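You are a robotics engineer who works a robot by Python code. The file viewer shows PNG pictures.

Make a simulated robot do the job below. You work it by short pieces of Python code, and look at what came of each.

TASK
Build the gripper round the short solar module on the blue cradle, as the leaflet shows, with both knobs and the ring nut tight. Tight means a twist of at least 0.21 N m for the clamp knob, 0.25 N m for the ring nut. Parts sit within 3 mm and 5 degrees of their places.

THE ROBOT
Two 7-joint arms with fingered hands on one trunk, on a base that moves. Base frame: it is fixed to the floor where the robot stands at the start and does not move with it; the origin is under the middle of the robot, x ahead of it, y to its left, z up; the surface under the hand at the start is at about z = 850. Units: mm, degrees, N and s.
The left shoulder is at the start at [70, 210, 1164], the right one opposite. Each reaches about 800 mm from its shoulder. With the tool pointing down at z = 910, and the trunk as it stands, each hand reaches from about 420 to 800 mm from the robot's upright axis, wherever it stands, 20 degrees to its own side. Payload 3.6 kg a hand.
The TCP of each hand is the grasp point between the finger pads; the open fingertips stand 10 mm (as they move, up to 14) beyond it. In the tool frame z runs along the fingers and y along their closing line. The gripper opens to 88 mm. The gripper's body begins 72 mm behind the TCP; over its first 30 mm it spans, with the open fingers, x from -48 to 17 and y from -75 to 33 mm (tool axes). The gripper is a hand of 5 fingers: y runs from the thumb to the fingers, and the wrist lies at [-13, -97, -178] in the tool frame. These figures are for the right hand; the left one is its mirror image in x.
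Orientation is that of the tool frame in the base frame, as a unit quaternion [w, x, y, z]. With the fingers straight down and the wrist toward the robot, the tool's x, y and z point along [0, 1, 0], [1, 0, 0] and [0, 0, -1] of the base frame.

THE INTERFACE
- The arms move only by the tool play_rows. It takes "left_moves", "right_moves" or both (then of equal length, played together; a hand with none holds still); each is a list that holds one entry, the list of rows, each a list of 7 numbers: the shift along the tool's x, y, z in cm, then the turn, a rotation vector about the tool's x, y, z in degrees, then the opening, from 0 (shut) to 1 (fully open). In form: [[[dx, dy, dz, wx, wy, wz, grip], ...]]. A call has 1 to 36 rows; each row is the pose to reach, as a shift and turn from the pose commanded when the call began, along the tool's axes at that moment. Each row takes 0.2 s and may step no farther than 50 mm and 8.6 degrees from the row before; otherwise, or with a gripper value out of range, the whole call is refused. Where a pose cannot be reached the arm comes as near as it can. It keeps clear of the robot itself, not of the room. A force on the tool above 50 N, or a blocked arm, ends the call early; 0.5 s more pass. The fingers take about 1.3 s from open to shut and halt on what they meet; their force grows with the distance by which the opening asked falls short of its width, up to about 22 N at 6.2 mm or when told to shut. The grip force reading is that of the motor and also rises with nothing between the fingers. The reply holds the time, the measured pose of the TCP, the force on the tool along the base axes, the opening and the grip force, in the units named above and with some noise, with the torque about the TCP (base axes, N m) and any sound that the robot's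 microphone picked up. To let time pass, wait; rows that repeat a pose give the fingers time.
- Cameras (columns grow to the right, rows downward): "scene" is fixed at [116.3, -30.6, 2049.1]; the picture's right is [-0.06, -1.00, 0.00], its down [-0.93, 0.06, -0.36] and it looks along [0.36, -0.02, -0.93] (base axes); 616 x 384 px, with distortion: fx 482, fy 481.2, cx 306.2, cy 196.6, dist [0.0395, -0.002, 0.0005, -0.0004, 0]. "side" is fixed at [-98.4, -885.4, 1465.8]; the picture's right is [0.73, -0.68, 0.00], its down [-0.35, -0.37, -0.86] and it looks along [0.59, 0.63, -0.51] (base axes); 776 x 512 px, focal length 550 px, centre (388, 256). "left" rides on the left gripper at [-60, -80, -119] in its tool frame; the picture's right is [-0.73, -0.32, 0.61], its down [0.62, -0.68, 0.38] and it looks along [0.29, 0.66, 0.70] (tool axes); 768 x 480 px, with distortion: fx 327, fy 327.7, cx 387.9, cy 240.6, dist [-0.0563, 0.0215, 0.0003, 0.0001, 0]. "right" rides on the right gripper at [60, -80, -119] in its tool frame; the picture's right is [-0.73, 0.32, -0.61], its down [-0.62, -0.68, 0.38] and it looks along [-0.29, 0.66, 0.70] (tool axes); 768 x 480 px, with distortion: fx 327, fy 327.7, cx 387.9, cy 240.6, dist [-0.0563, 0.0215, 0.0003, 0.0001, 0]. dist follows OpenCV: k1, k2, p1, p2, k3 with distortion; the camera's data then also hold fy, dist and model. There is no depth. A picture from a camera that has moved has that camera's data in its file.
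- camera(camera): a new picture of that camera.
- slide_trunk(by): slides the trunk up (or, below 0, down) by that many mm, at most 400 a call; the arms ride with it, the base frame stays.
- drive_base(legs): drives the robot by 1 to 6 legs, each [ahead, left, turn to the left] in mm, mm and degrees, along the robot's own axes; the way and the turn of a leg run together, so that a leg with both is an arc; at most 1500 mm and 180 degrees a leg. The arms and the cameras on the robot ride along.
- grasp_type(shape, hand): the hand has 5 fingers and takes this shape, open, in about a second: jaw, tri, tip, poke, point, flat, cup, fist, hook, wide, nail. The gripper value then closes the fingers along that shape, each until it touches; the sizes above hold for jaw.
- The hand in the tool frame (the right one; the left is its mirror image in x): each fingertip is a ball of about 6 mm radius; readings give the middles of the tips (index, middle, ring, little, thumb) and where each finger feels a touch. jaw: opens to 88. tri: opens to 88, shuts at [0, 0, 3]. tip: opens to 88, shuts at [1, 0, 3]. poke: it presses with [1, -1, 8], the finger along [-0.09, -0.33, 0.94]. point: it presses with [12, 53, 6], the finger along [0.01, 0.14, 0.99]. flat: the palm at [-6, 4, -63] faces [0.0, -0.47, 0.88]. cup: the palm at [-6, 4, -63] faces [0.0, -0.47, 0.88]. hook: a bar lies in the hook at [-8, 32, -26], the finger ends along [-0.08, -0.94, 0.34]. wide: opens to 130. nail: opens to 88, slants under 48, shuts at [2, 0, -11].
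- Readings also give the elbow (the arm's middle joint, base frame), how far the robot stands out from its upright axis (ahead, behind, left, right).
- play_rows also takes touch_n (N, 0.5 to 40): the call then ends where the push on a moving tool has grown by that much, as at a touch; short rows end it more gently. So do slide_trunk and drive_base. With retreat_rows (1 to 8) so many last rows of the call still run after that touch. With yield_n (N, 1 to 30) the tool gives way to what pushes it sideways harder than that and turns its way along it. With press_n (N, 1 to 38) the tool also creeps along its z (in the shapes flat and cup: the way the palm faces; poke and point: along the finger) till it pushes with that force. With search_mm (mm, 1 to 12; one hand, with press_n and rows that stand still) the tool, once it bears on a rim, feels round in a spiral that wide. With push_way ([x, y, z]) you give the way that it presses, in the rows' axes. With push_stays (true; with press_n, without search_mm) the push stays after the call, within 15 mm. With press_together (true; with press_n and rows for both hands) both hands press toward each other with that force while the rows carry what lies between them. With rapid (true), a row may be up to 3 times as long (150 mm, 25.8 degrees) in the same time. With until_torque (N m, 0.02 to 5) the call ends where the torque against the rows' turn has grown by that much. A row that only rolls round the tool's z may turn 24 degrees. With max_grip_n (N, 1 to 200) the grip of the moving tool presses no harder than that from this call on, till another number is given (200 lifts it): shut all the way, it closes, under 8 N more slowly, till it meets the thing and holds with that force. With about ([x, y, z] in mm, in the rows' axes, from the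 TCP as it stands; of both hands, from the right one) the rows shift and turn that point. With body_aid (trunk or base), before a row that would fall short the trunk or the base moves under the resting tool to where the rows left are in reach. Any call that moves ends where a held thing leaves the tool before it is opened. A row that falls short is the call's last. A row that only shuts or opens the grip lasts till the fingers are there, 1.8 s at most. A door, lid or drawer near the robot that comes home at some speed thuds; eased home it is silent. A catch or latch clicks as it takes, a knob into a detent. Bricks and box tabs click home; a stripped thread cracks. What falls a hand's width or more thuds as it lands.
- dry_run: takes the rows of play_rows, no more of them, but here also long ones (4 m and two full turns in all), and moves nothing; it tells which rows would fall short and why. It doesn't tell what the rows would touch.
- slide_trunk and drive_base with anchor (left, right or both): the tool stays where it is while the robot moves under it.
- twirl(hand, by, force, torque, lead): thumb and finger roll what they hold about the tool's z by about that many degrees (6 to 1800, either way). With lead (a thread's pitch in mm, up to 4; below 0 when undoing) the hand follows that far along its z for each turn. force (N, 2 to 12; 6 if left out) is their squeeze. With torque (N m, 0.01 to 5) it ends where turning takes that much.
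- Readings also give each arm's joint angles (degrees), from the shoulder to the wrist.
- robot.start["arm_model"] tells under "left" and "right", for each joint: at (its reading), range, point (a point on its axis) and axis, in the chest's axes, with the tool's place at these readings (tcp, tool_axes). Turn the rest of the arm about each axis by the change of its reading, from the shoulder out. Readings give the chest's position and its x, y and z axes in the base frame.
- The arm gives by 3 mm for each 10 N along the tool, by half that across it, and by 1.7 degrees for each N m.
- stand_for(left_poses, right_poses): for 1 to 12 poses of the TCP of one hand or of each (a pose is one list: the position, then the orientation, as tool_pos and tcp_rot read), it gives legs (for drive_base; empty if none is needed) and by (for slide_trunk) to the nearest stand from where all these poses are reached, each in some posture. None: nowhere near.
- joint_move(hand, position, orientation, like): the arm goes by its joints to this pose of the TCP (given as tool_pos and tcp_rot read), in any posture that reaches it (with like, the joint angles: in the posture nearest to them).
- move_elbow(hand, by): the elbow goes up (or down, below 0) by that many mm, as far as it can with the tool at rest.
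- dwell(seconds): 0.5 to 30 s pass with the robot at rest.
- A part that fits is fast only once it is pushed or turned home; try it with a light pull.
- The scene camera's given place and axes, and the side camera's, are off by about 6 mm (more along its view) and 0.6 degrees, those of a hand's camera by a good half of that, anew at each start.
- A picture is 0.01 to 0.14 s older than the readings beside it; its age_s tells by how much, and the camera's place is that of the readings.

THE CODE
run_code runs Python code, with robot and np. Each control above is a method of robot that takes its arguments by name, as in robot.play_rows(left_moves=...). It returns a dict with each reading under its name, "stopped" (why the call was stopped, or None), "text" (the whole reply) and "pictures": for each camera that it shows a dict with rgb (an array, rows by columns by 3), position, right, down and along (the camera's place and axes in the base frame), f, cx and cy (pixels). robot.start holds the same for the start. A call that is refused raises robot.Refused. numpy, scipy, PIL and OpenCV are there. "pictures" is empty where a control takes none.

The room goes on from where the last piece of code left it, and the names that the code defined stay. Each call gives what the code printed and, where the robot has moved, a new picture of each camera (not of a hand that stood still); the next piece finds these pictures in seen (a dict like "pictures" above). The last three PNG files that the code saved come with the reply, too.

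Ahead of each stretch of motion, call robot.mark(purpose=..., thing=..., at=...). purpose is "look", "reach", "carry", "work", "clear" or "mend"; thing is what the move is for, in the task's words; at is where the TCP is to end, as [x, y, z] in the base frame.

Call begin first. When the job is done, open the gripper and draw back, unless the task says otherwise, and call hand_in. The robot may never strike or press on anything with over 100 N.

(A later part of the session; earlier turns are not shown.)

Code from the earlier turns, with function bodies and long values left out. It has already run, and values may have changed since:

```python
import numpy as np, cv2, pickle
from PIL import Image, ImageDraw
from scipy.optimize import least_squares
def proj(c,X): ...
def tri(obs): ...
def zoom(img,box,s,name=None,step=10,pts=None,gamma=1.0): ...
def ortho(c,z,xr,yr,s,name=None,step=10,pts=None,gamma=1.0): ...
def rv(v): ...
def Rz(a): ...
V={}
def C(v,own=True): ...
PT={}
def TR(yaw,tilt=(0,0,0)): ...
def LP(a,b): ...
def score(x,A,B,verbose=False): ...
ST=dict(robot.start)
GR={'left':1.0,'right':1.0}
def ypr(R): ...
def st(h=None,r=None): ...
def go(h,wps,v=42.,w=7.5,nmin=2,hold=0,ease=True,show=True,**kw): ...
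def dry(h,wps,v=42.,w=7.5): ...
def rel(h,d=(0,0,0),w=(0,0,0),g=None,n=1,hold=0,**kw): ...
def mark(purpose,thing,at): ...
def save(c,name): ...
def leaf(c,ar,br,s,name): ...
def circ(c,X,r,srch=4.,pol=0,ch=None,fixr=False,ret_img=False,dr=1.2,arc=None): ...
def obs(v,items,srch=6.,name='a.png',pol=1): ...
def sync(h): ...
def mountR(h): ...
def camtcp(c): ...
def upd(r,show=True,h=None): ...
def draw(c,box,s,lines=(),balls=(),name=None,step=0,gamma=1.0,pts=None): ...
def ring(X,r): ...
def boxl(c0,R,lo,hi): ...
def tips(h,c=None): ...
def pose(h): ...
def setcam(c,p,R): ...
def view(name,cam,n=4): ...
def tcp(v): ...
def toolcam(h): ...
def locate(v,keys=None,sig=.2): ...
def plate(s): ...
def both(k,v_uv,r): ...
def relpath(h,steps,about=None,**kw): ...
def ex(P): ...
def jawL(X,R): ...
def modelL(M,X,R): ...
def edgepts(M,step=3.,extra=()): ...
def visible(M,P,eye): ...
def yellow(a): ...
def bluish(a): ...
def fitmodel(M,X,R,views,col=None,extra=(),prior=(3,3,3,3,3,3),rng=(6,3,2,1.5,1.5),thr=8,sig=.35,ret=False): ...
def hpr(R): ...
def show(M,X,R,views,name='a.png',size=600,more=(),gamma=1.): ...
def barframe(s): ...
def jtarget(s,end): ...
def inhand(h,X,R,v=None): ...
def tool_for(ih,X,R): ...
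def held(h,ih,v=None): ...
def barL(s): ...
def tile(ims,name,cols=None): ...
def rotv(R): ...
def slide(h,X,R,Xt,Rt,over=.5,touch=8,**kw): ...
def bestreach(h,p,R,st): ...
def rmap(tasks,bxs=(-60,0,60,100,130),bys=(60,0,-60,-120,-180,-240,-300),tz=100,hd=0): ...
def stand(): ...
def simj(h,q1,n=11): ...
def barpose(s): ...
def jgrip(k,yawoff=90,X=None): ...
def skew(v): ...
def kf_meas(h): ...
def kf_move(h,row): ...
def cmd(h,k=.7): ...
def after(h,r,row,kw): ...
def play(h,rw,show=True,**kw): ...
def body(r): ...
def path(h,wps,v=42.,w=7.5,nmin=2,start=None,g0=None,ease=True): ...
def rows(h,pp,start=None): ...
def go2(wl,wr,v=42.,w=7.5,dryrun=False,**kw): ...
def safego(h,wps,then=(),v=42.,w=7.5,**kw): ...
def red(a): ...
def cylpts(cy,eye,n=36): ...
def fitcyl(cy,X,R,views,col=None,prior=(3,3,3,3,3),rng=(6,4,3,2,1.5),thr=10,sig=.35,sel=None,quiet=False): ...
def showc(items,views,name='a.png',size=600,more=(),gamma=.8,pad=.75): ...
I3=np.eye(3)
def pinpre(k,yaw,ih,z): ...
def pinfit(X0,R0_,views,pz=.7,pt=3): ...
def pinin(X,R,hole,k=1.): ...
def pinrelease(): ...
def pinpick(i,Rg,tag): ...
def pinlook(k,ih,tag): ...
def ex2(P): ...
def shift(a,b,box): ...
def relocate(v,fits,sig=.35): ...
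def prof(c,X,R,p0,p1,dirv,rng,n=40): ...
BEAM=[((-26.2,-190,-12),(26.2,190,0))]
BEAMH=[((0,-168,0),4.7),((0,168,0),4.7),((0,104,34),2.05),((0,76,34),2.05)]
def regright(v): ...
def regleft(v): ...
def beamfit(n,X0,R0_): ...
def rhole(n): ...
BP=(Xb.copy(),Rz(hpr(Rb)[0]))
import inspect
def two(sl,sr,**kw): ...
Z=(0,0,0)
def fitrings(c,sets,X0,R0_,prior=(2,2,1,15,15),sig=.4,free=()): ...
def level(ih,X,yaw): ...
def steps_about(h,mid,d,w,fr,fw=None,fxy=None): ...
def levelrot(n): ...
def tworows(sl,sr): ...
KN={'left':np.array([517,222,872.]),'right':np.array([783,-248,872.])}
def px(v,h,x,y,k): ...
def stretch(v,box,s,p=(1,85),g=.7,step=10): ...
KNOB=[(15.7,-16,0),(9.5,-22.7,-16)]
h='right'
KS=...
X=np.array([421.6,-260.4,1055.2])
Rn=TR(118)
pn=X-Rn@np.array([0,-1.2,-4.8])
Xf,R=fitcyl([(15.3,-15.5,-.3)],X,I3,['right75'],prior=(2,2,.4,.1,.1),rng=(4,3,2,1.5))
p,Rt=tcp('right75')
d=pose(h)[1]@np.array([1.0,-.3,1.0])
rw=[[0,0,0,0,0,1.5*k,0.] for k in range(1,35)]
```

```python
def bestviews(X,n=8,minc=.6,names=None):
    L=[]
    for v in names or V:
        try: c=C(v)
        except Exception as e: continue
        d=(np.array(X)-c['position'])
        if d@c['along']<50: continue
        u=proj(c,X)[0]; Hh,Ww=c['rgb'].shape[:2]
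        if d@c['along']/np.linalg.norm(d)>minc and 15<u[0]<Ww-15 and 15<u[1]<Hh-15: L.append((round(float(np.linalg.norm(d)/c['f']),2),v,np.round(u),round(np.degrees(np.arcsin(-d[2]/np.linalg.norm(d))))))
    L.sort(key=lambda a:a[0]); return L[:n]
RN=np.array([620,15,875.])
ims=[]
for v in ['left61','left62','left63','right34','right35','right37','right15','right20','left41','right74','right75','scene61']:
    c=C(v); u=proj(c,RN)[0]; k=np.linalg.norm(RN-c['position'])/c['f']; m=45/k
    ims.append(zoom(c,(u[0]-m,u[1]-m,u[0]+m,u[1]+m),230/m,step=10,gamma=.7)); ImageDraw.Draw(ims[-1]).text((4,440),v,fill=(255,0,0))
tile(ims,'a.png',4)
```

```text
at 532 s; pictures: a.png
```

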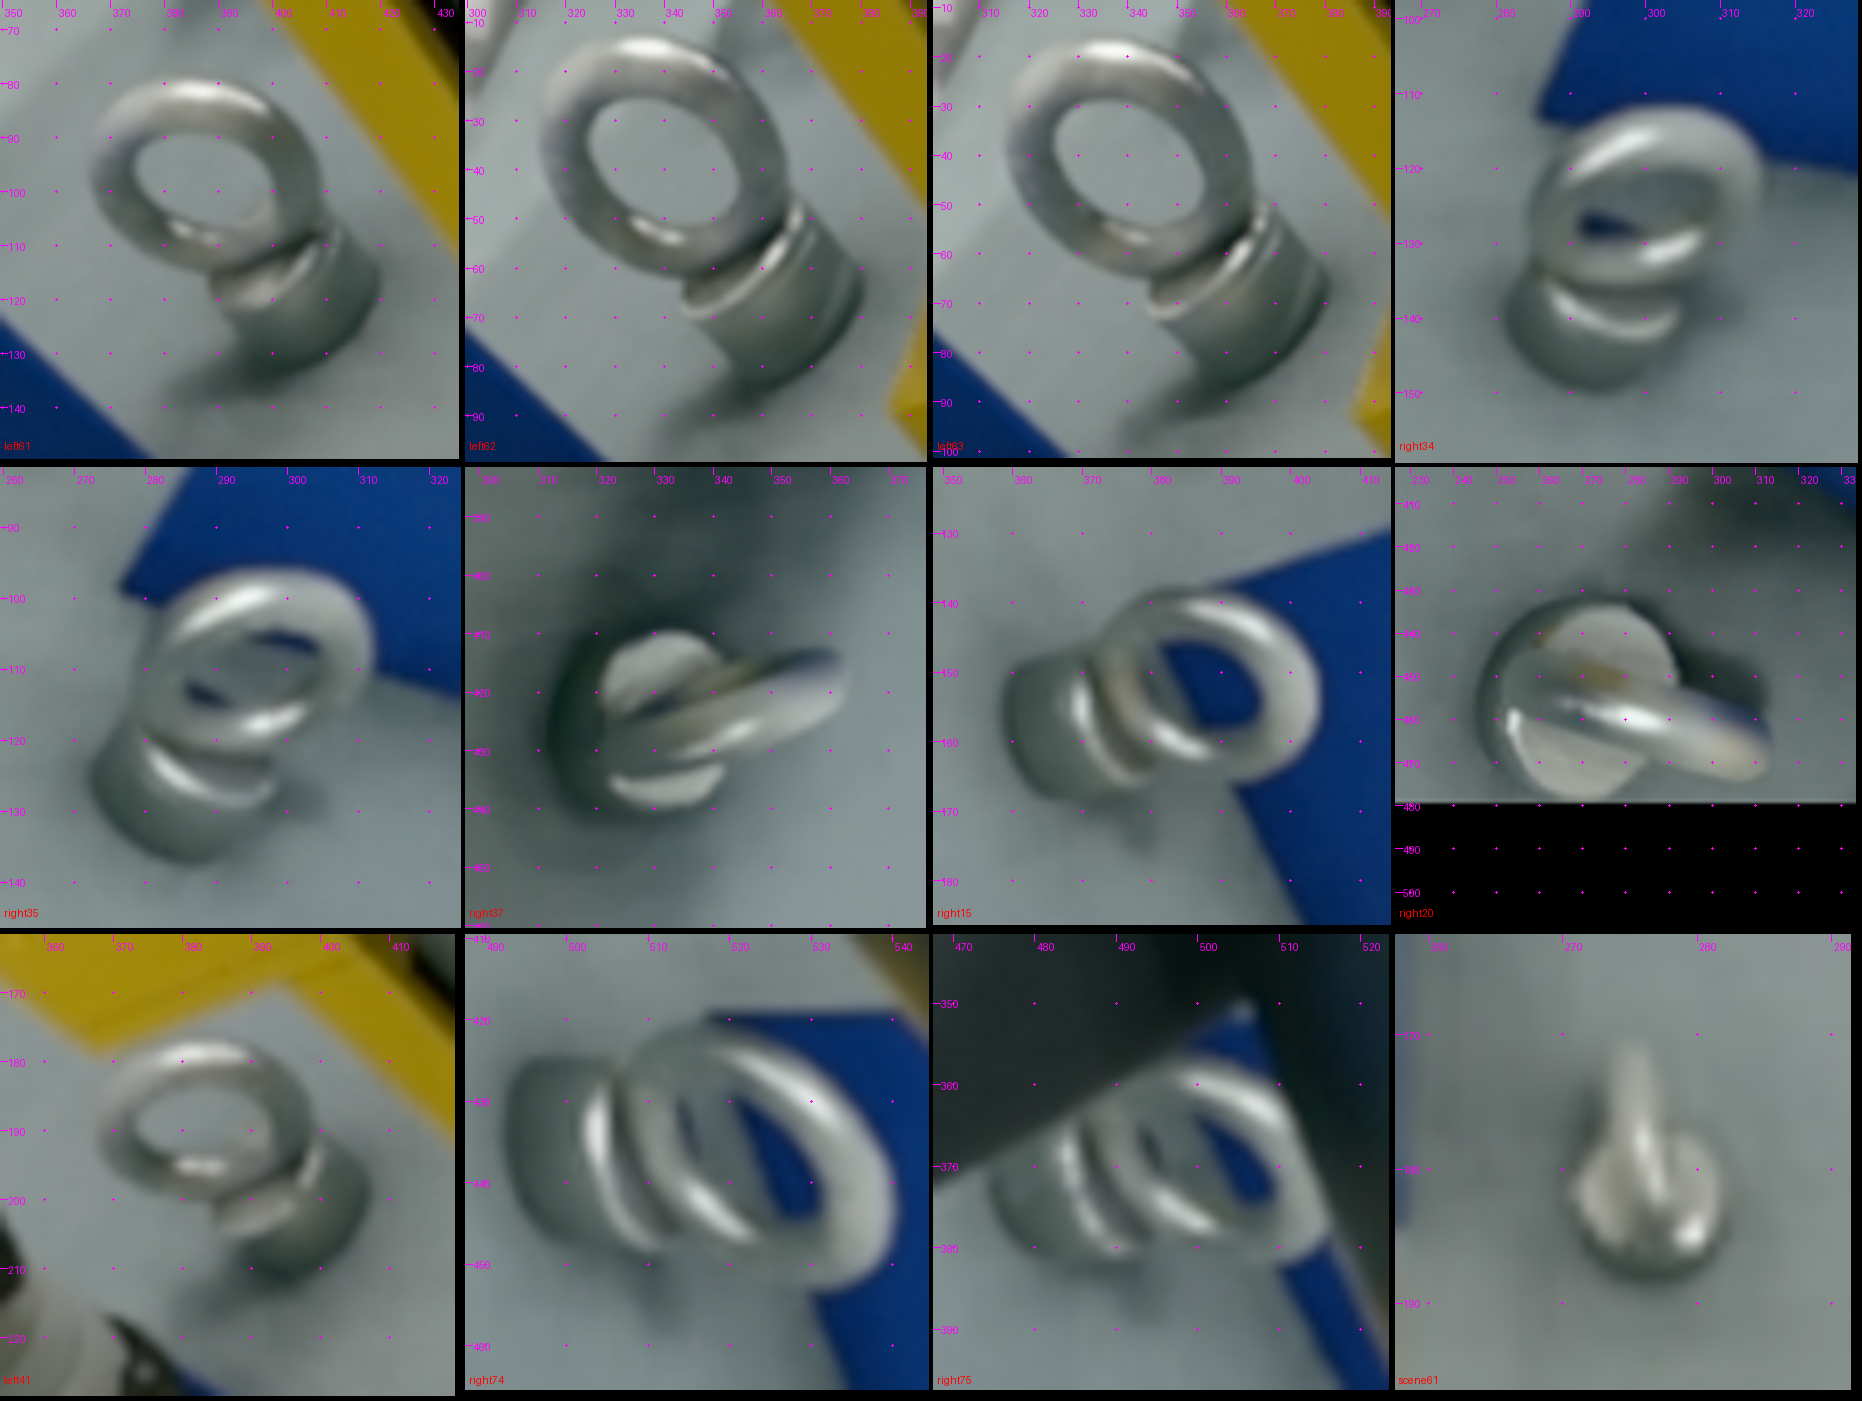

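```python
Xc,e=tri([(C('left62'),(340,39.5)),(C('left61'),(387.5,98)),(C('right15'),(388.5,152)),(C('right35'),(295,110.5)),(C('left41'),(383,189))]); print(Xc,e)
def nutpts(D,eye,n=48):
    "D=(rb,hb,zc,Rm,rt); object frame: origin at the bottom centre, ring in the x-z plane"
    rb,hb,zc,Rm,rt=D; P,T=cylpts([(rb,0,hb)],eye,40); P=list(P);T=list(T)
    for a in np.linspace(0,2*np.pi,n,endpoint=False):
        c=np.array([Rm*np.cos(a),0,zc+Rm*np.sin(a)]); t=np.array([-np.sin(a),0,np.cos(a)]); v=eye-c; v/=np.linalg.norm(v); m=np.cross(t,v); k=np.linalg.norm(m)
        if k<.35: continue
        for s_ in(-1,1): P.append(c+s_*rt*m/k); T.append(t)
    return np.array(P),np.array(T)
def nutvis(D,P,eye):
    rb,hb,zc,Rm,rt=D; U=eye-P;U/=np.linalg.norm(U,axis=1)[:,None]; s_=np.arange(0,70,.7); Q=P[:,None]+U[:,None]*s_[None,:,None]
    tor=np.hypot(np.hypot(Q[...,0],Q[...,2]-zc)-Rm,Q[...,1])<rt-.25; cy=(np.hypot(Q[...,0],Q[...,1])<rb-.2)&(Q[...,2]>.1)&(Q[...,2]<hb-.1)
    return ~(tor|cy).any(1)
def fitnut(D,X,R,views,prior=(3,3,3,3,3,10),dprior=1e-3,rng=(4,3,2,1.5,1.5),thr=8,sig=.4,sel=None):
    D0=np.array(D,float);X0=np.array(X,float);R0_=R.copy();x=np.zeros(11);pr=np.r_[prior,[dprior]*5]
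    ps=lambda x:(D0+x[6:],X0+x[:3],rv(x[3:6])@R0_)
    def model(D,X,R,c,idx=None):
        eye=R.T@(c['position']-X); P,T=nutpts(D,eye); return P,T,eye
    for rg in rng:
        D,X,R=ps(x); data=[]
        for v in views:
            c=C(v); P,T,eye=model(D,X,R,c); ok=nutvis(D,P,eye)
            if sel is not None: ok&=sel(P)
            P=P[ok];T=T[ok]
            # how each point moves with the sizes
            J=np.zeros((len(P),3,5)); oncyl=np.abs(np.hypot(P[:,0],P[:,1])-D[0])<1e-6
            J[oncyl,:2,0]=P[oncyl,:2]/D[0]; J[oncyl,2,1]=P[oncyl,2]/D[1]
            q=P[~oncyl]-[0,0,D[2]]; u=q*[1,0,1];u/=np.linalg.norm(u,axis=1)[:,None]; J[~oncyl,2,2]=1; J[~oncyl,:,3]=u; J[~oncyl,:,4]=(q-u*D[3])/D[4]
            W_=X+P@R.T; uv=proj(c,W_); tt=proj(c,W_+T@R.T*.3)-uv; tt/=np.linalg.norm(tt,axis=1)[:,None]; n=np.c_[-tt[:,1],tt[:,0]]
            k=rg if c['cam'] in('left','right') else max(1.2,rg*.45); s_=np.arange(-k,k+.01,.25); img=np.asarray(c['rgb'],np.float32)
            def S(o):
                q=(uv[:,None]+n[:,None]*(s_+o)[None,:,None]).astype(np.float32); return cv2.remap(img,q[...,0],q[...,1],cv2.INTER_LINEAR)
            G=np.linalg.norm(S(.7)-S(-.7),axis=-1); i=(G*np.exp(-(s_/k)**2*.5)).argmax(1); mx=G[np.arange(len(i)),i]
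            w=np.clip(G-.75*mx[:,None],0,None)*(np.abs(s_[None]-s_[i][:,None])<=1.3)+1e-9; e=(w*s_).sum(1)/w.sum(1); good=(mx>thr)&(i>0)&(i<len(s_)-1)
            data.append((c,P[good],J[good],n[good],(uv+n*e[:,None])[good],np.clip(mx[good]/30,.3,1)))
        Dc=D
        def f(x):
            D,X,R=ps(x); r=[]
            for c,P,J,n,q,w in data:
                if len(P):
                    e=((proj(c,X+(P+J@(D-Dc))@R.T)-q)*n).sum(1)/sig; cs=max(1.,rg*.9); r.append(w*.5*np.sign(e)*np.sqrt(cs*cs*np.log1p((e/cs)**2)))
            return np.concatenate(r+[x/pr])
        o=least_squares(f,x,x_scale=pr); x=o.x
    D,X,R=ps(x); sd=np.sqrt(np.diag(np.linalg.inv(o.jac.T@o.jac))); print('nut',X,hpr(R),'D',D,'sd',sd[:6],[len(d[1]) for d in data]); return D,X,R
def shown(D,X,R,views,size=460,more=(),gamma=.7,pad=.65):
    ims=[]
    for v in views:
        c=C(v); eye=R.T@(c['position']-X); P,T=nutpts(D,eye); P=P[nutvis(D,P,eye)]; Wp=X+P@R.T
        for cy,X2,R2 in more: Wp=np.r_[Wp,X2+cylpts(cy,R2.T@(c['position']-X2),48)[0]@R2.T]
        uv=proj(c,Wp); m=(uv.min(0)+uv.max(0))/2; k=(uv.max(0)-uv.min(0)).max()*pad+6
        im=draw(c,(m[0]-k,m[1]-k,m[0]+k,m[1]+k),size/2/k,gamma=gamma); d=ImageDraw.Draw(im); o=np.array([round(m[0]-k),round(m[1]-k)])
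        for q in (uv-o+.5)*size/2/k: d.ellipse([q[0]-1,q[1]-1,q[0]+1,q[1]+1],fill=(0,255,0))
        ims.append(im)
    return ims
vs=['left61','left62','right34','right35','right37','right15','left41','right74']
ND,NX,NR=fitnut((14,18,Xc[2]-850,17,4.3),np.r_[Xc[:2],850],Rz(0),vs,prior=(3,3,.2,.1,.1,10),dprior=2.)
tile(shown(ND,NX,NR,vs),'a.png',4)
```

```text
[618.24  12.45 886.29] [-0.01  0.03  0.03 -0.42 -0.92  0.16  0.48 -0.65 -0.01  0.46]
nut [617.94  12.61 849.59] [ 7.18 -0.04  0.06] D [13.91 17.51 36.52 16.99  4.26] sd [0.08 0.08 0.12 0.09 0.09 0.38] [152, 148, 143, 143, 116, 151, 148, 150]
at 532 s; pictures: a.png
```

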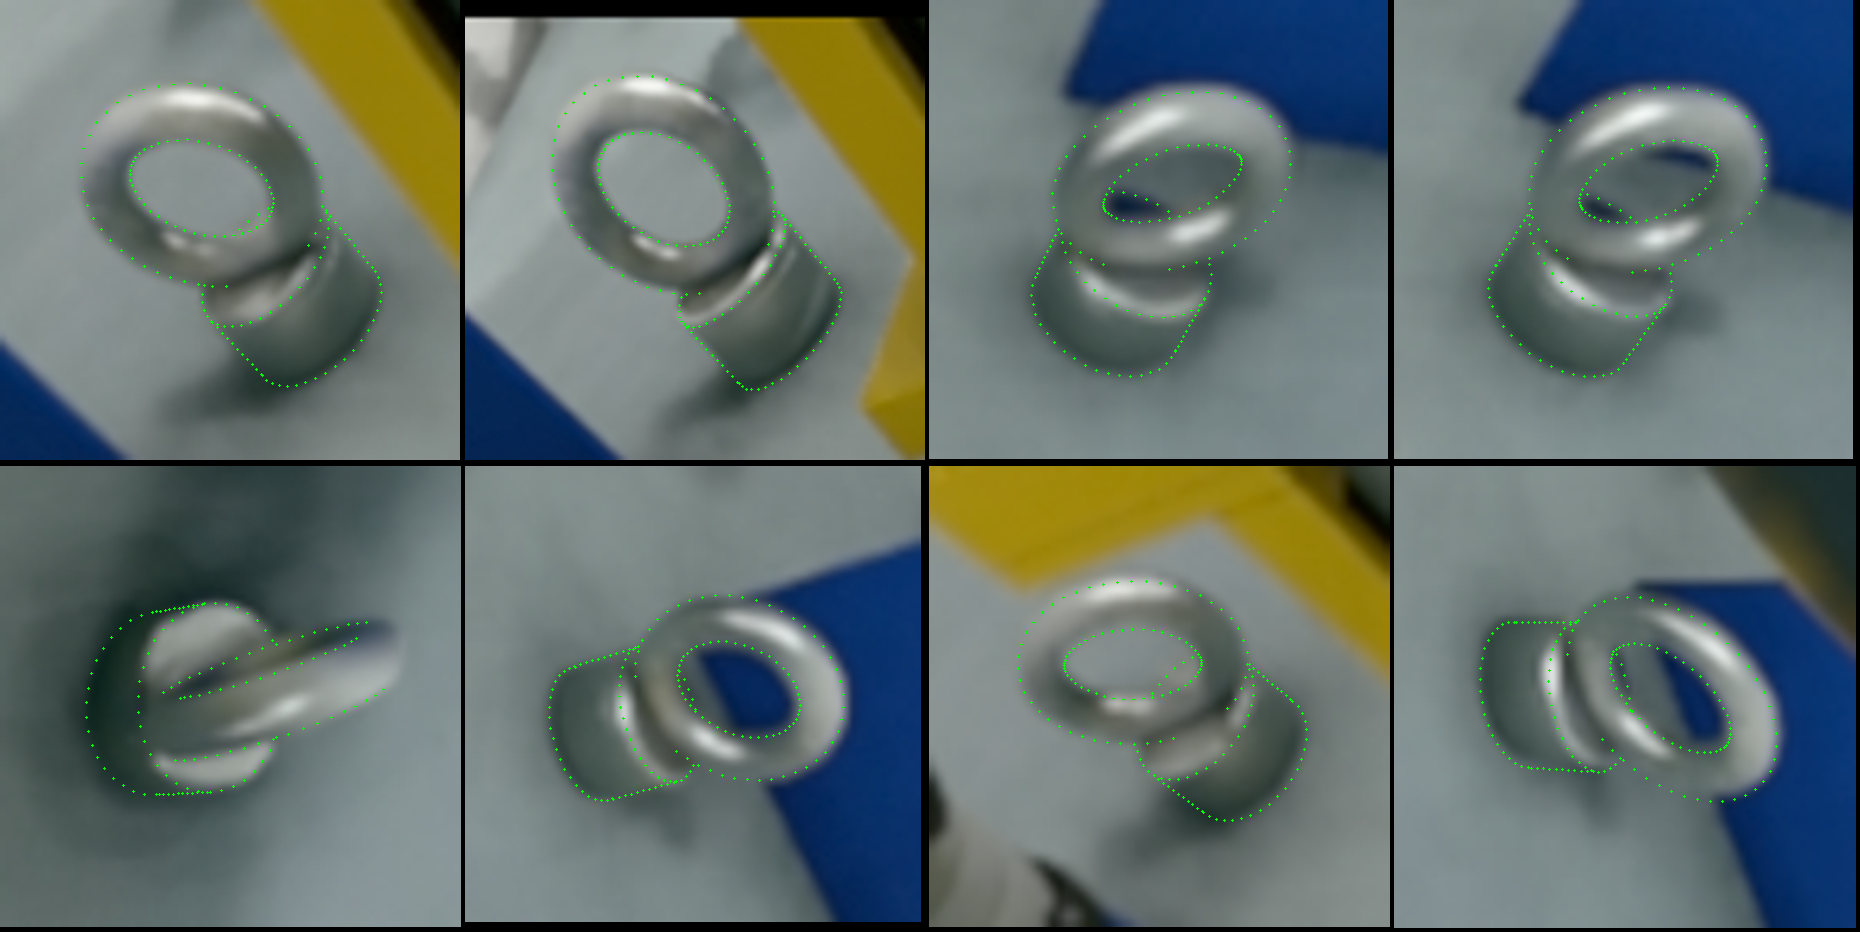

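```python
im=ortho(C('scene61'),1003,(280,760),(-320,200),1.8,step=40,gamma=.7)
im2=ortho(C('scene61'),850,(280,760),(-320,200),1.8,step=40,gamma=.7)
tile([im,im2],'a.png')
print(stand())
for by,tz in((-163,35),(-163,-20),(-120,35),(-80,35),(-80,0),(-40,35)):
    s_=(60.6,by,0,tz)
    print(by,tz,'nut collar',[(y,int(bestreach('right',[618,12.6,864],TR(y),s_)[0])) for y in(60,75,90,105)],'ring',[(y,int(bestreach('right',[618,12.6,889],TR(y),s_)[0])) for y in(75,97)])
for by,tz in((-163,35),(-163,120),(-120,35),(-80,35),(-80,120),(-80,200)):
    s_=(60.6,by,0,tz)
    print(by,tz,'stud',[(y,int(bestreach('right',[424,-93.6,1062],TR(y),s_)[0])) for y in(-60,-30,0,30,60,90,120,150,180)])
```

```text
(63.2, -162.1, -0.2, 35.799999999999955)
-163 35 nut collar [(60, 11), (75, 8), (90, -1), (105, -99)] ring [(75, 10), (97, -99)]
-163 -20 nut collar [(60, 14), (75, 11), (90, 5), (105, -99)] ring [(75, 12), (97, 1)]
-120 35 nut collar [(60, 20), (75, 18), (90, 12), (105, -99)] ring [(75, 19), (97, 10)]
-80 35 nut collar [(60, 27), (75, 25), (90, 18), (105, 8)] ring [(75, 26), (97, 17)]
-80 0 nut collar [(60, 29), (75, 27), (90, 21), (105, 12)] ring [(75, 27), (97, 16)]
-40 35 nut collar [(60, 32), (75, 28), (90, 22), (105, 13)] ring [(75, 28), (97, 17)]
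-163 35 stud [(-60, -1), (-30, 6), (0, 13), (30, 15), (60, 17), (90, 26), (120, 17), (150, 4), (180, -99)]
-163 120 stud [(-60, -99), (-30, 1), (0, 10), (30, 14), (60, 17), (90, 26), (120, 20), (150, 8), (180, -99)]
-120 35 stud [(-60, 4), (-30, 10), (0, 12), (30, 8), (60, 12), (90, 21), (120, 16), (150, 3), (180, -99)]
-80 35 stud [(-60, 7), (-30, 10), (0, 6), (30, 4), (60, 8), (90, 18), (120, 14), (150, 3), (180, -99)]
-80 120 stud [(-60, 5), (-30, 9), (0, 6), (30, 4), (60, 8), (90, 18), (120, 19), (150, 8), (180, -99)]
-80 200 stud [(-60, -99), (-30, 3), (0, 1), (30, 8), (60, 13), (90, 23), (120, 21), (150, 11), (180, 1)]
at 532 s; pictures: a.png
```

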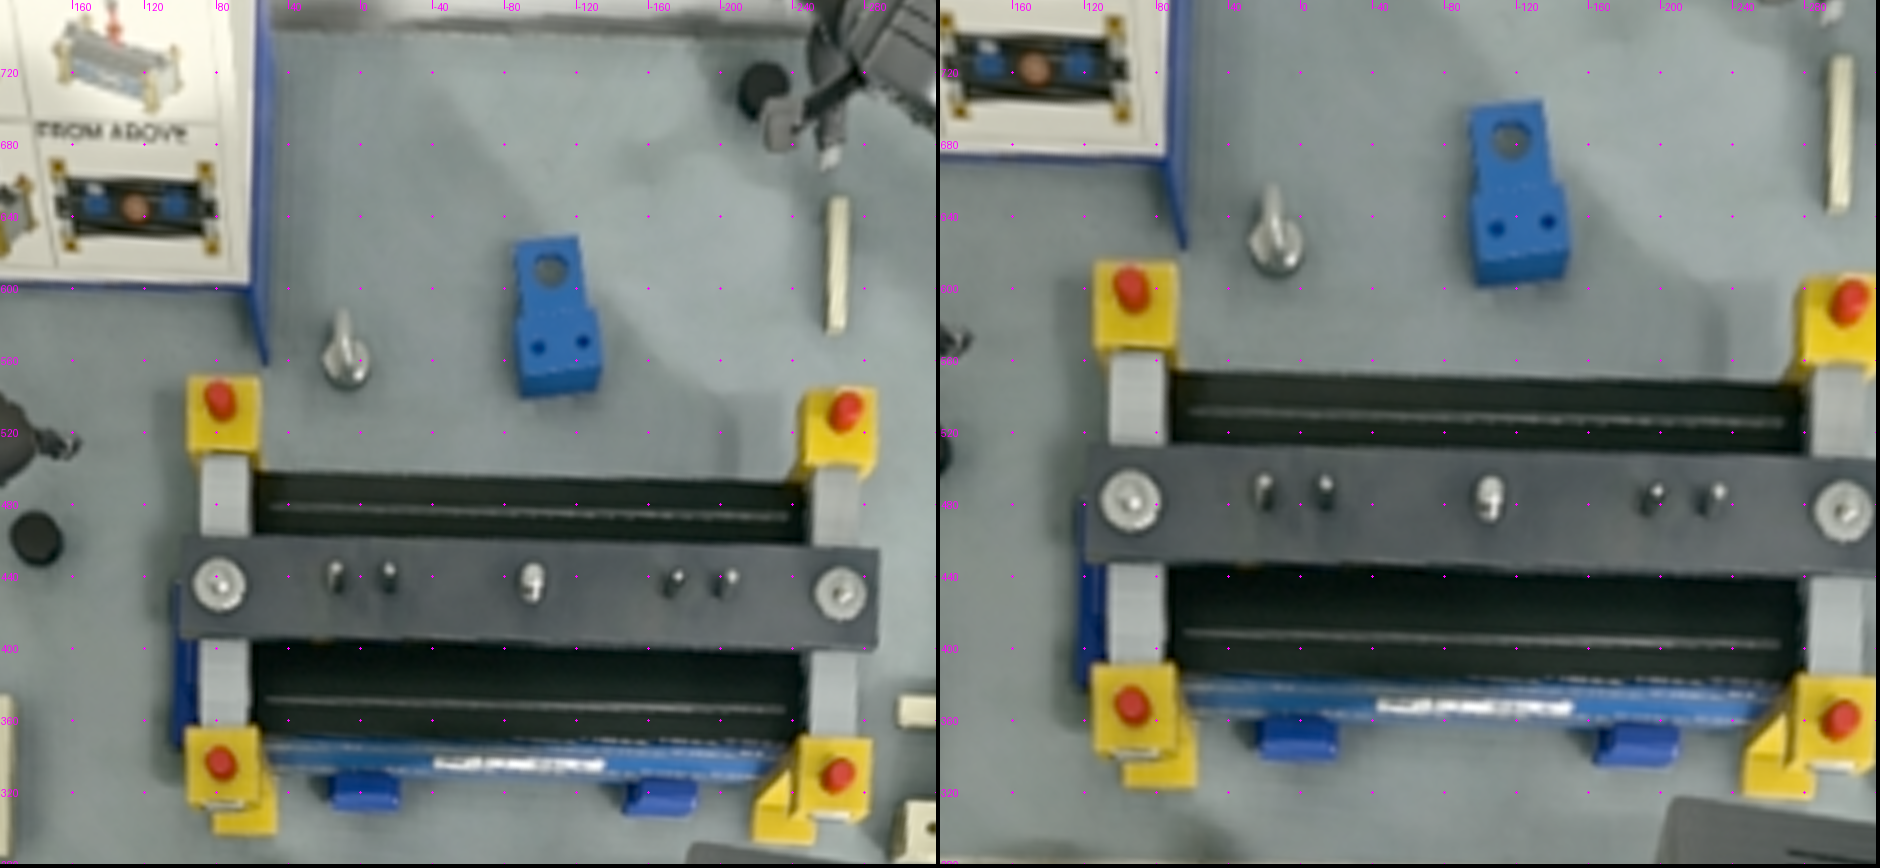

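```python
print(bestviews([590,360,885],8)); print(bestviews([630,-120,885],10))
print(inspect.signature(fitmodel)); print(BEAM, BEAMH if 'BEAMH' in globals() else None, BP)
BKL=(PT['k2a']+PT['k2b'])/2; BKR=(PT['k1a']+PT['k1b'])/2
ims=[]
for X,v in((BKL,'left51'),(BKL,'left55'),(BKR,'right49'),(BKR,'right61')):
    ims.append(ortho(C(v),889.4,(X[0]-75,X[0]+85),(X[1]-75,X[1]+55),3.6,step=10,gamma=.8))
tile(ims,'a.png',4)
for by in(-163,-230,-300):
  for tz in(35,120):
    s_=(60.6,by,0,tz)
    print(by,tz,'L place',[(y,int(bestreach('left',[426,-3.6,1075],TR(y),s_)[0])) for y in(-120,-91,-60,-1,45,89)],'pick',[(y,int(bestreach('left',[584,369,880],TR(y),s_)[0])) for y in(-120,-30,30,60)])
```

```text
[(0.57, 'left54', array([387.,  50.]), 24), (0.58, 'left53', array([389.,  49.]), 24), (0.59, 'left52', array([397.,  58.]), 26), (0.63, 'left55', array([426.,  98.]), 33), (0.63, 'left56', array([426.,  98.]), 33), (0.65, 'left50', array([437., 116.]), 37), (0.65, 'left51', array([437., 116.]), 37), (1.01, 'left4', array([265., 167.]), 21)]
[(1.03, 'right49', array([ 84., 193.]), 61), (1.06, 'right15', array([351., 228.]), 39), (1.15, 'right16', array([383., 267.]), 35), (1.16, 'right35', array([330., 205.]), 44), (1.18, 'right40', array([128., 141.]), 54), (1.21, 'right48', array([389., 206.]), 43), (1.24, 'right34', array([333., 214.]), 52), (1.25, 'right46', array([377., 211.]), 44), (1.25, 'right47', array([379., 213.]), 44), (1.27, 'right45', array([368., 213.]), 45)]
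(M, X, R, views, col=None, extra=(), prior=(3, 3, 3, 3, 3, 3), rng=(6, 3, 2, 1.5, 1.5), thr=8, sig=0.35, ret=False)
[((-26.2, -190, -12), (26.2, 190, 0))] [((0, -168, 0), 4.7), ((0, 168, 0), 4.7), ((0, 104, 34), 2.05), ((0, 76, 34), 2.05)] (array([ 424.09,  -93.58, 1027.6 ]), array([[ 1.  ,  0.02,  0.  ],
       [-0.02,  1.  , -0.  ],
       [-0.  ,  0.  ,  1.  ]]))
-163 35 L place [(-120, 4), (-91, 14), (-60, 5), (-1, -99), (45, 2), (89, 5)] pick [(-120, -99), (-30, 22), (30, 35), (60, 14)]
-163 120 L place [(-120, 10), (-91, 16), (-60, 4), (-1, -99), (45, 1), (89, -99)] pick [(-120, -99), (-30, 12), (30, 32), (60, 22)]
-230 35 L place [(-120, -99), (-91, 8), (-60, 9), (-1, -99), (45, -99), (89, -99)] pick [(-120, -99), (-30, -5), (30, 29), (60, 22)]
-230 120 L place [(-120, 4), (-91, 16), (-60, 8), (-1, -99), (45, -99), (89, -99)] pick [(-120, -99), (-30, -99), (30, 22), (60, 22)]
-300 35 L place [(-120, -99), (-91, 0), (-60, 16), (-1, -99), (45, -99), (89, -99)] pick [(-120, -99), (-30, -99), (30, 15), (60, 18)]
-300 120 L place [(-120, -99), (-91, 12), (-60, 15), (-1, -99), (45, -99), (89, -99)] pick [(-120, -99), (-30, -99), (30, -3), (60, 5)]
at 532 s; pictures: a.png
```

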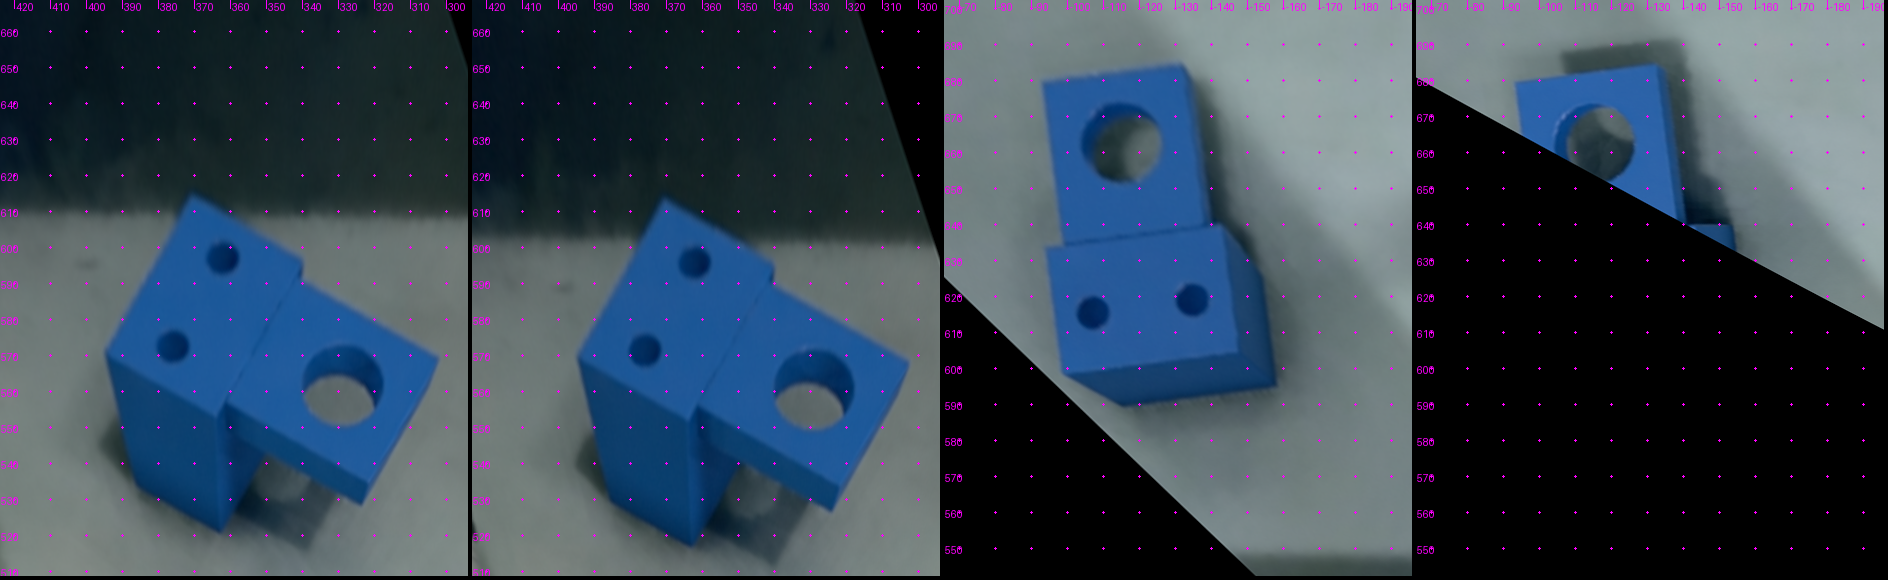

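```python
tile([zoom(V['left51'],(140,80,340,240),3,step=20,gamma=.6),zoom(V['left53'],(60,30,300,200),2.6,step=20,gamma=.6),zoom(V['left61'],(240,60,420,210),3.2,step=20,gamma=.6),zoom(V['left62'],(130,0,370,200),2.5,step=20,gamma=.6),zoom(V['scene61'],(70,150,130,200),10,step=10,gamma=.6),zoom(V['scene61'],(225,150,285,200),10,step=10,gamma=.6)],'a.png',3)
```

```text
at 532 s; pictures: a.png
```

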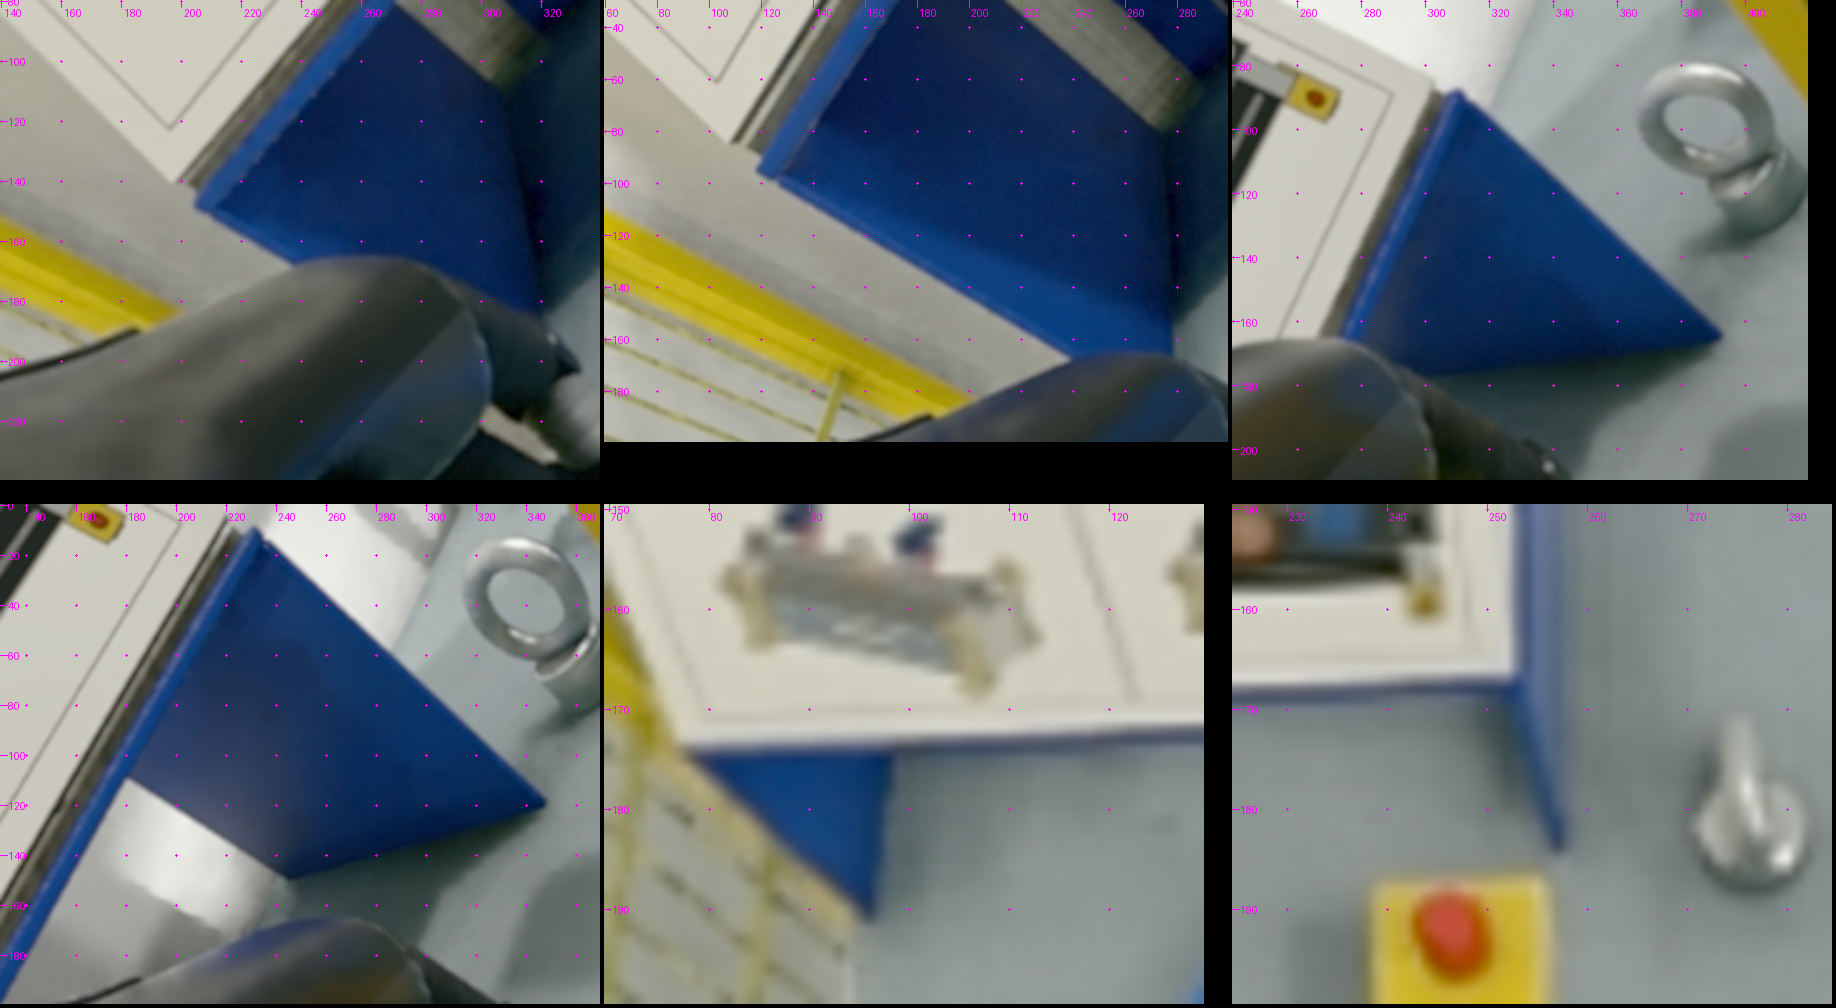

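```python
print('left top',tri([(C('left51'),(204.5,148)),(C('left53'),(118,95)),(C('scene61'),(77,174.5))]))
print('right top',tri([(C('left61'),(310,87.5)),(C('left62'),(231,9)),(C('scene61'),(253,167.7))]))
print('right foot',tri([(C('left61'),(392.5,165)),(C('left62'),(348,119)),(C('scene61'),(257,184.5))]))
BRK=[((-16,-24.5,-40),(20,24.5,0)),((20,-20,-8),(65,20,0))]; BRH=[((0,14,0),4.3),((0,-14,0),4.3),((45.5,0,0),11.2)]
BX={};BR={}
BX['left'],BR['left']=fitmodel(BRK,np.r_[BKL[:2],889.6],Rz(-119.7),['left51','left55','left53'],bluish,BRH,prior=(3,3,1,.2,.2,3),rng=(4,3,2,1.5))
BX['right'],BR['right']=fitmodel(BRK,np.r_[BKR[:2],889.6],Rz(7.2),['right49','right40','right15'],bluish,BRH,prior=(3,3,1,.2,.2,3),rng=(4,3,2,1.5))
show(BRK,BX['left'],BR['left'],['left51','left55','left53'],'a.png'); show(BRK,BX['right'],BR['right'],['right49','right40','right15'],'b.png')
```

```text
left top (array([628.64, 488.12, 959.42]), array([-0.13,  0.32,  0.1 , -0.23,  0.1 , -0.13]))
right top (array([619.62,  64.24, 959.01]), array([ 0.45, -0.28, -0.41,  0.29,  0.27,  0.07]))
right foot (array([619.44,  65.  , 850.97]), array([ 0.32, -0.58, -0.33,  0.49,  0.03,  0.2 ]))
fit [582.71 368.98 890.33] rot [-119.43    0.04   -0.29] sd [0.15 0.05 0.09 0.12 0.1  0.17] [(212, 0.69), (213, 0.59), (179, 0.35)]
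fit [ 617.62 -120.28  888.43] rot [ 7.24 -0.04 -0.21] sd [0.12 0.15 0.26 0.17 0.14 0.15] [(217, 0.34), (218, 0.57), (98, 0.47)]
at 532 s; pictures: a.png, b.png
```

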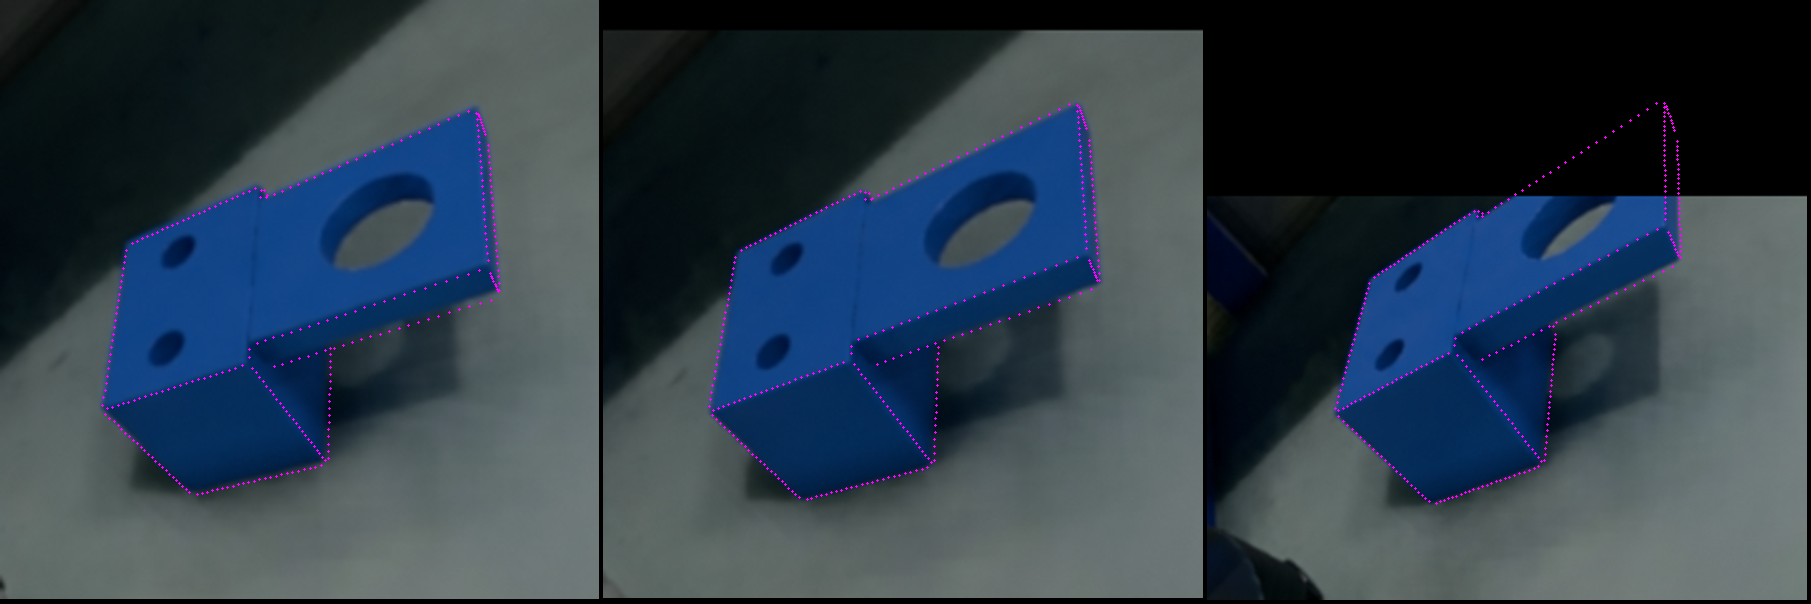

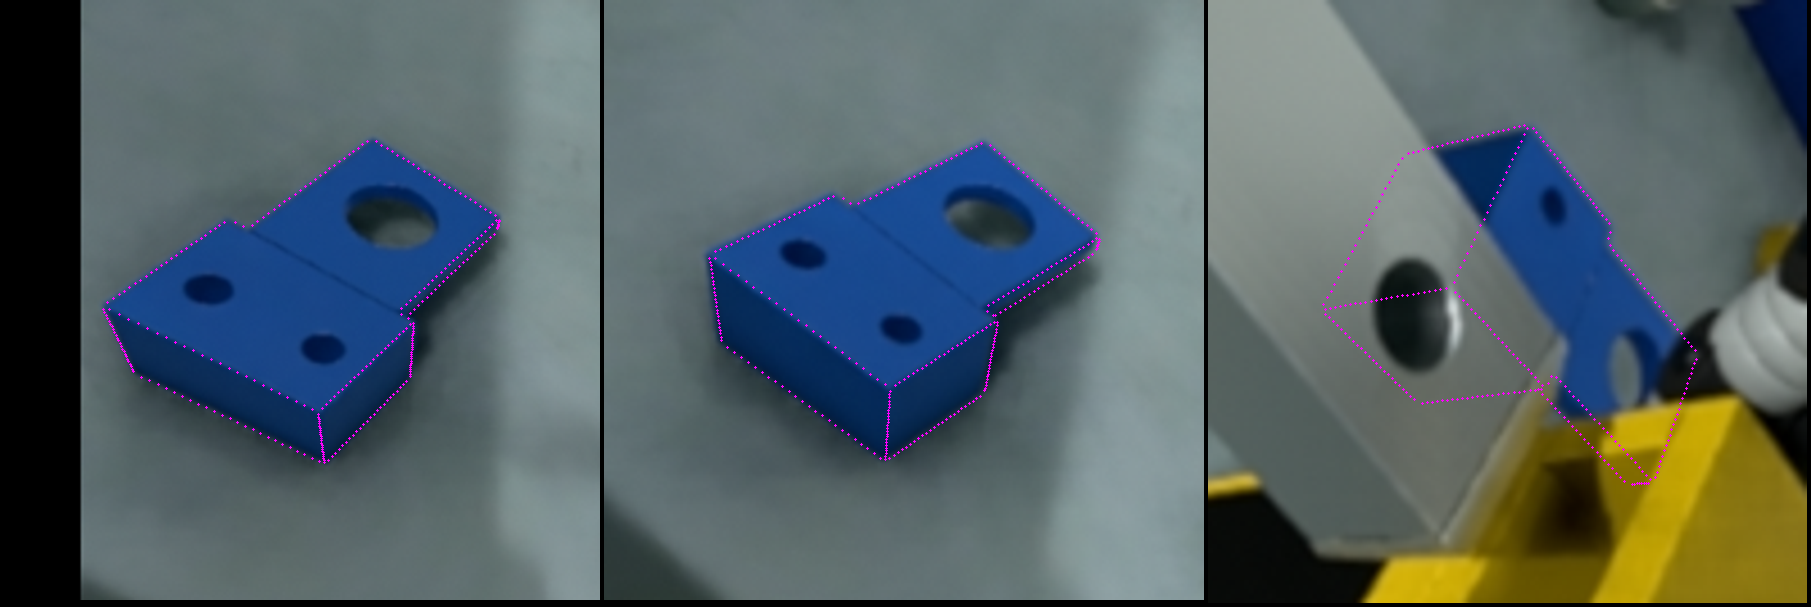

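```python
mark('clear','right clamp knob',pose('right')[0])
rel('right',g=.55)
pl,Rl=pose('left'); pr,Rr=pose('right')
SP=np.array([770.9,-520.2,866.9])
wl=[(pl+[0,0,32],Rl,.6),(np.array([470,180,1085.]),TR(-65),.7),(np.array([525,300,1010.]),TR(-29.4),.9)]
wr=[(pr+[0,0,32],Rr,.6),(np.array([520,-360,1085.]),TR(55),.7),(np.array([660,-470,1010.]),TR(0),.8),(np.array([745,-510,935.]),TR(-35),.9)]
r=go2(wl,wr,dryrun=True); assert 'every row is in reach' in r['text']
mark('reach','orange spacer',wr[-1][0])
go2(wl,wr)
upd(robot.grasp_type(shape='jaw',hand='right'),show=False); GR['right']=1.
upd(robot.grasp_type(shape='tri',hand='left'),show=False); GR['left']=1.
for h in ['left','right']: view(h+'78',h,6); print(ST[h+'_fingertips'])
view('scene78','scene',6); view('side78','side',6)
SPC=[(27,-17,0)]
X,R=fitcyl(SPC,SP,I3,['right78','right55','right51'],prior=(3,3,1,.1,.1),rng=(4,3,2,1.5)); print(circ(C('right78'),X,27,0,0,dr=2)[:3],circ(C('right78'),X,5.5,1,0,dr=1.5)[:3])
tile(showc([(SPC+[(5.5,0,.01)],X,I3)],['right78','right55','side78'],None,gamma=.7,pad=.7),'a.png')
```

```text
t=533.7 stopped=None base=[60.6, -162.7, -0.2] chest z=1199.0
  right [ 421.54 -260.09 1049.12] ypr [93.62  0.3   0.1 ] F [1.0, -0.6, -0.7] T [-0.01, 0.01, 0.04] w 48.8 g 0.1 q [ 109.   57. -105.  129.  116.  -52.  -31.]
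   * right_mean force [0.79, 0.16, -0.36]
   * right joints allow a turn about the tool's z of [40.0, -130.0]
  track err right [-0.4  -0.69 -0.87 -0.07  0.05 -0.46]
21 every row is in reach
left fingertips at the last pose, as now bent (base frame): [[551.0, 285.0, 1006.0], [526.0, 307.0, 1049.0], [530.0, 321.0, 1057.0], [534.0, 329.0, 1063.0], [498.0, 315.0, 1007.0]]
right fingertips at the last pose, as now bent (base frame): [[770.0, -527.0, 931.0], [739.0, -514.0, 975.0], [728.0, -524.0, 982.0], [722.0, -532.0, 987.0], [719.0, -492.0, 933.0]]
t=538.6 stopped=None base=[60.6, -162.7, -0.2] chest z=1195.5
  left [ 525.65  299.89 1009.26] ypr [-29.62  -0.12  -0.11] F [0.6, 0.0, 0.2] T [-0.02, 0.02, -0.02] w 79.6 g 0.1 q [ 67.  92. -69.  96. 109. -55. -31.]
  right [ 745.98 -509.99  936.58] ypr [-35.04   0.22   0.06] F [-1.2, 0.0, 0.0] T [-0.02, -0.03, -0.01] w 78.2 g 0.0 q [  95.   37. -118.   62.   68.  -54.   75.]
   * left joints allow a turn about the tool's z of [40.0, -70.0]
   * right joints allow a turn about the tool's z of [50.0, -70.0]
  track err left [ 0.75 -0.13 -0.41 -0.15 -0.07 -0.29]
  track err right [ 0.62 -0.49  1.45  0.17  0.15 -0.11]
[[-5.7, 48.1, 2.8], [8.2, 45.3, 3.4], [20.9, -6.0, -47.1], [29.9, -7.1, -51.8], [-0.1, -50.4, 1.4]]
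[[5.2, 48.7, 2.5], [-8.9, 50.0, 2.5], [-23.3, 50.6, -0.2], [-37.0, 48.1, -16.3], [-0.4, -50.2, 0.6]]
cyl [ 771.01 -522.52  864.82] tilt [0.04 0.04] sd [0.12 0.22 0.23 0.1  0.1 ] [(74, 0.79), (64, 0.6), (55, 0.67)]
(array([ 770.89, -521.42,  864.82]), np.float64(26.33206810643979), np.float64(0.12761629326475082)) (array([ 770.83, -521.56,  864.82]), np.float64(5.387767893802546), np.float64(0.066944246495191))
at 541 s; pictures: scene, right, left, side, a.png
```

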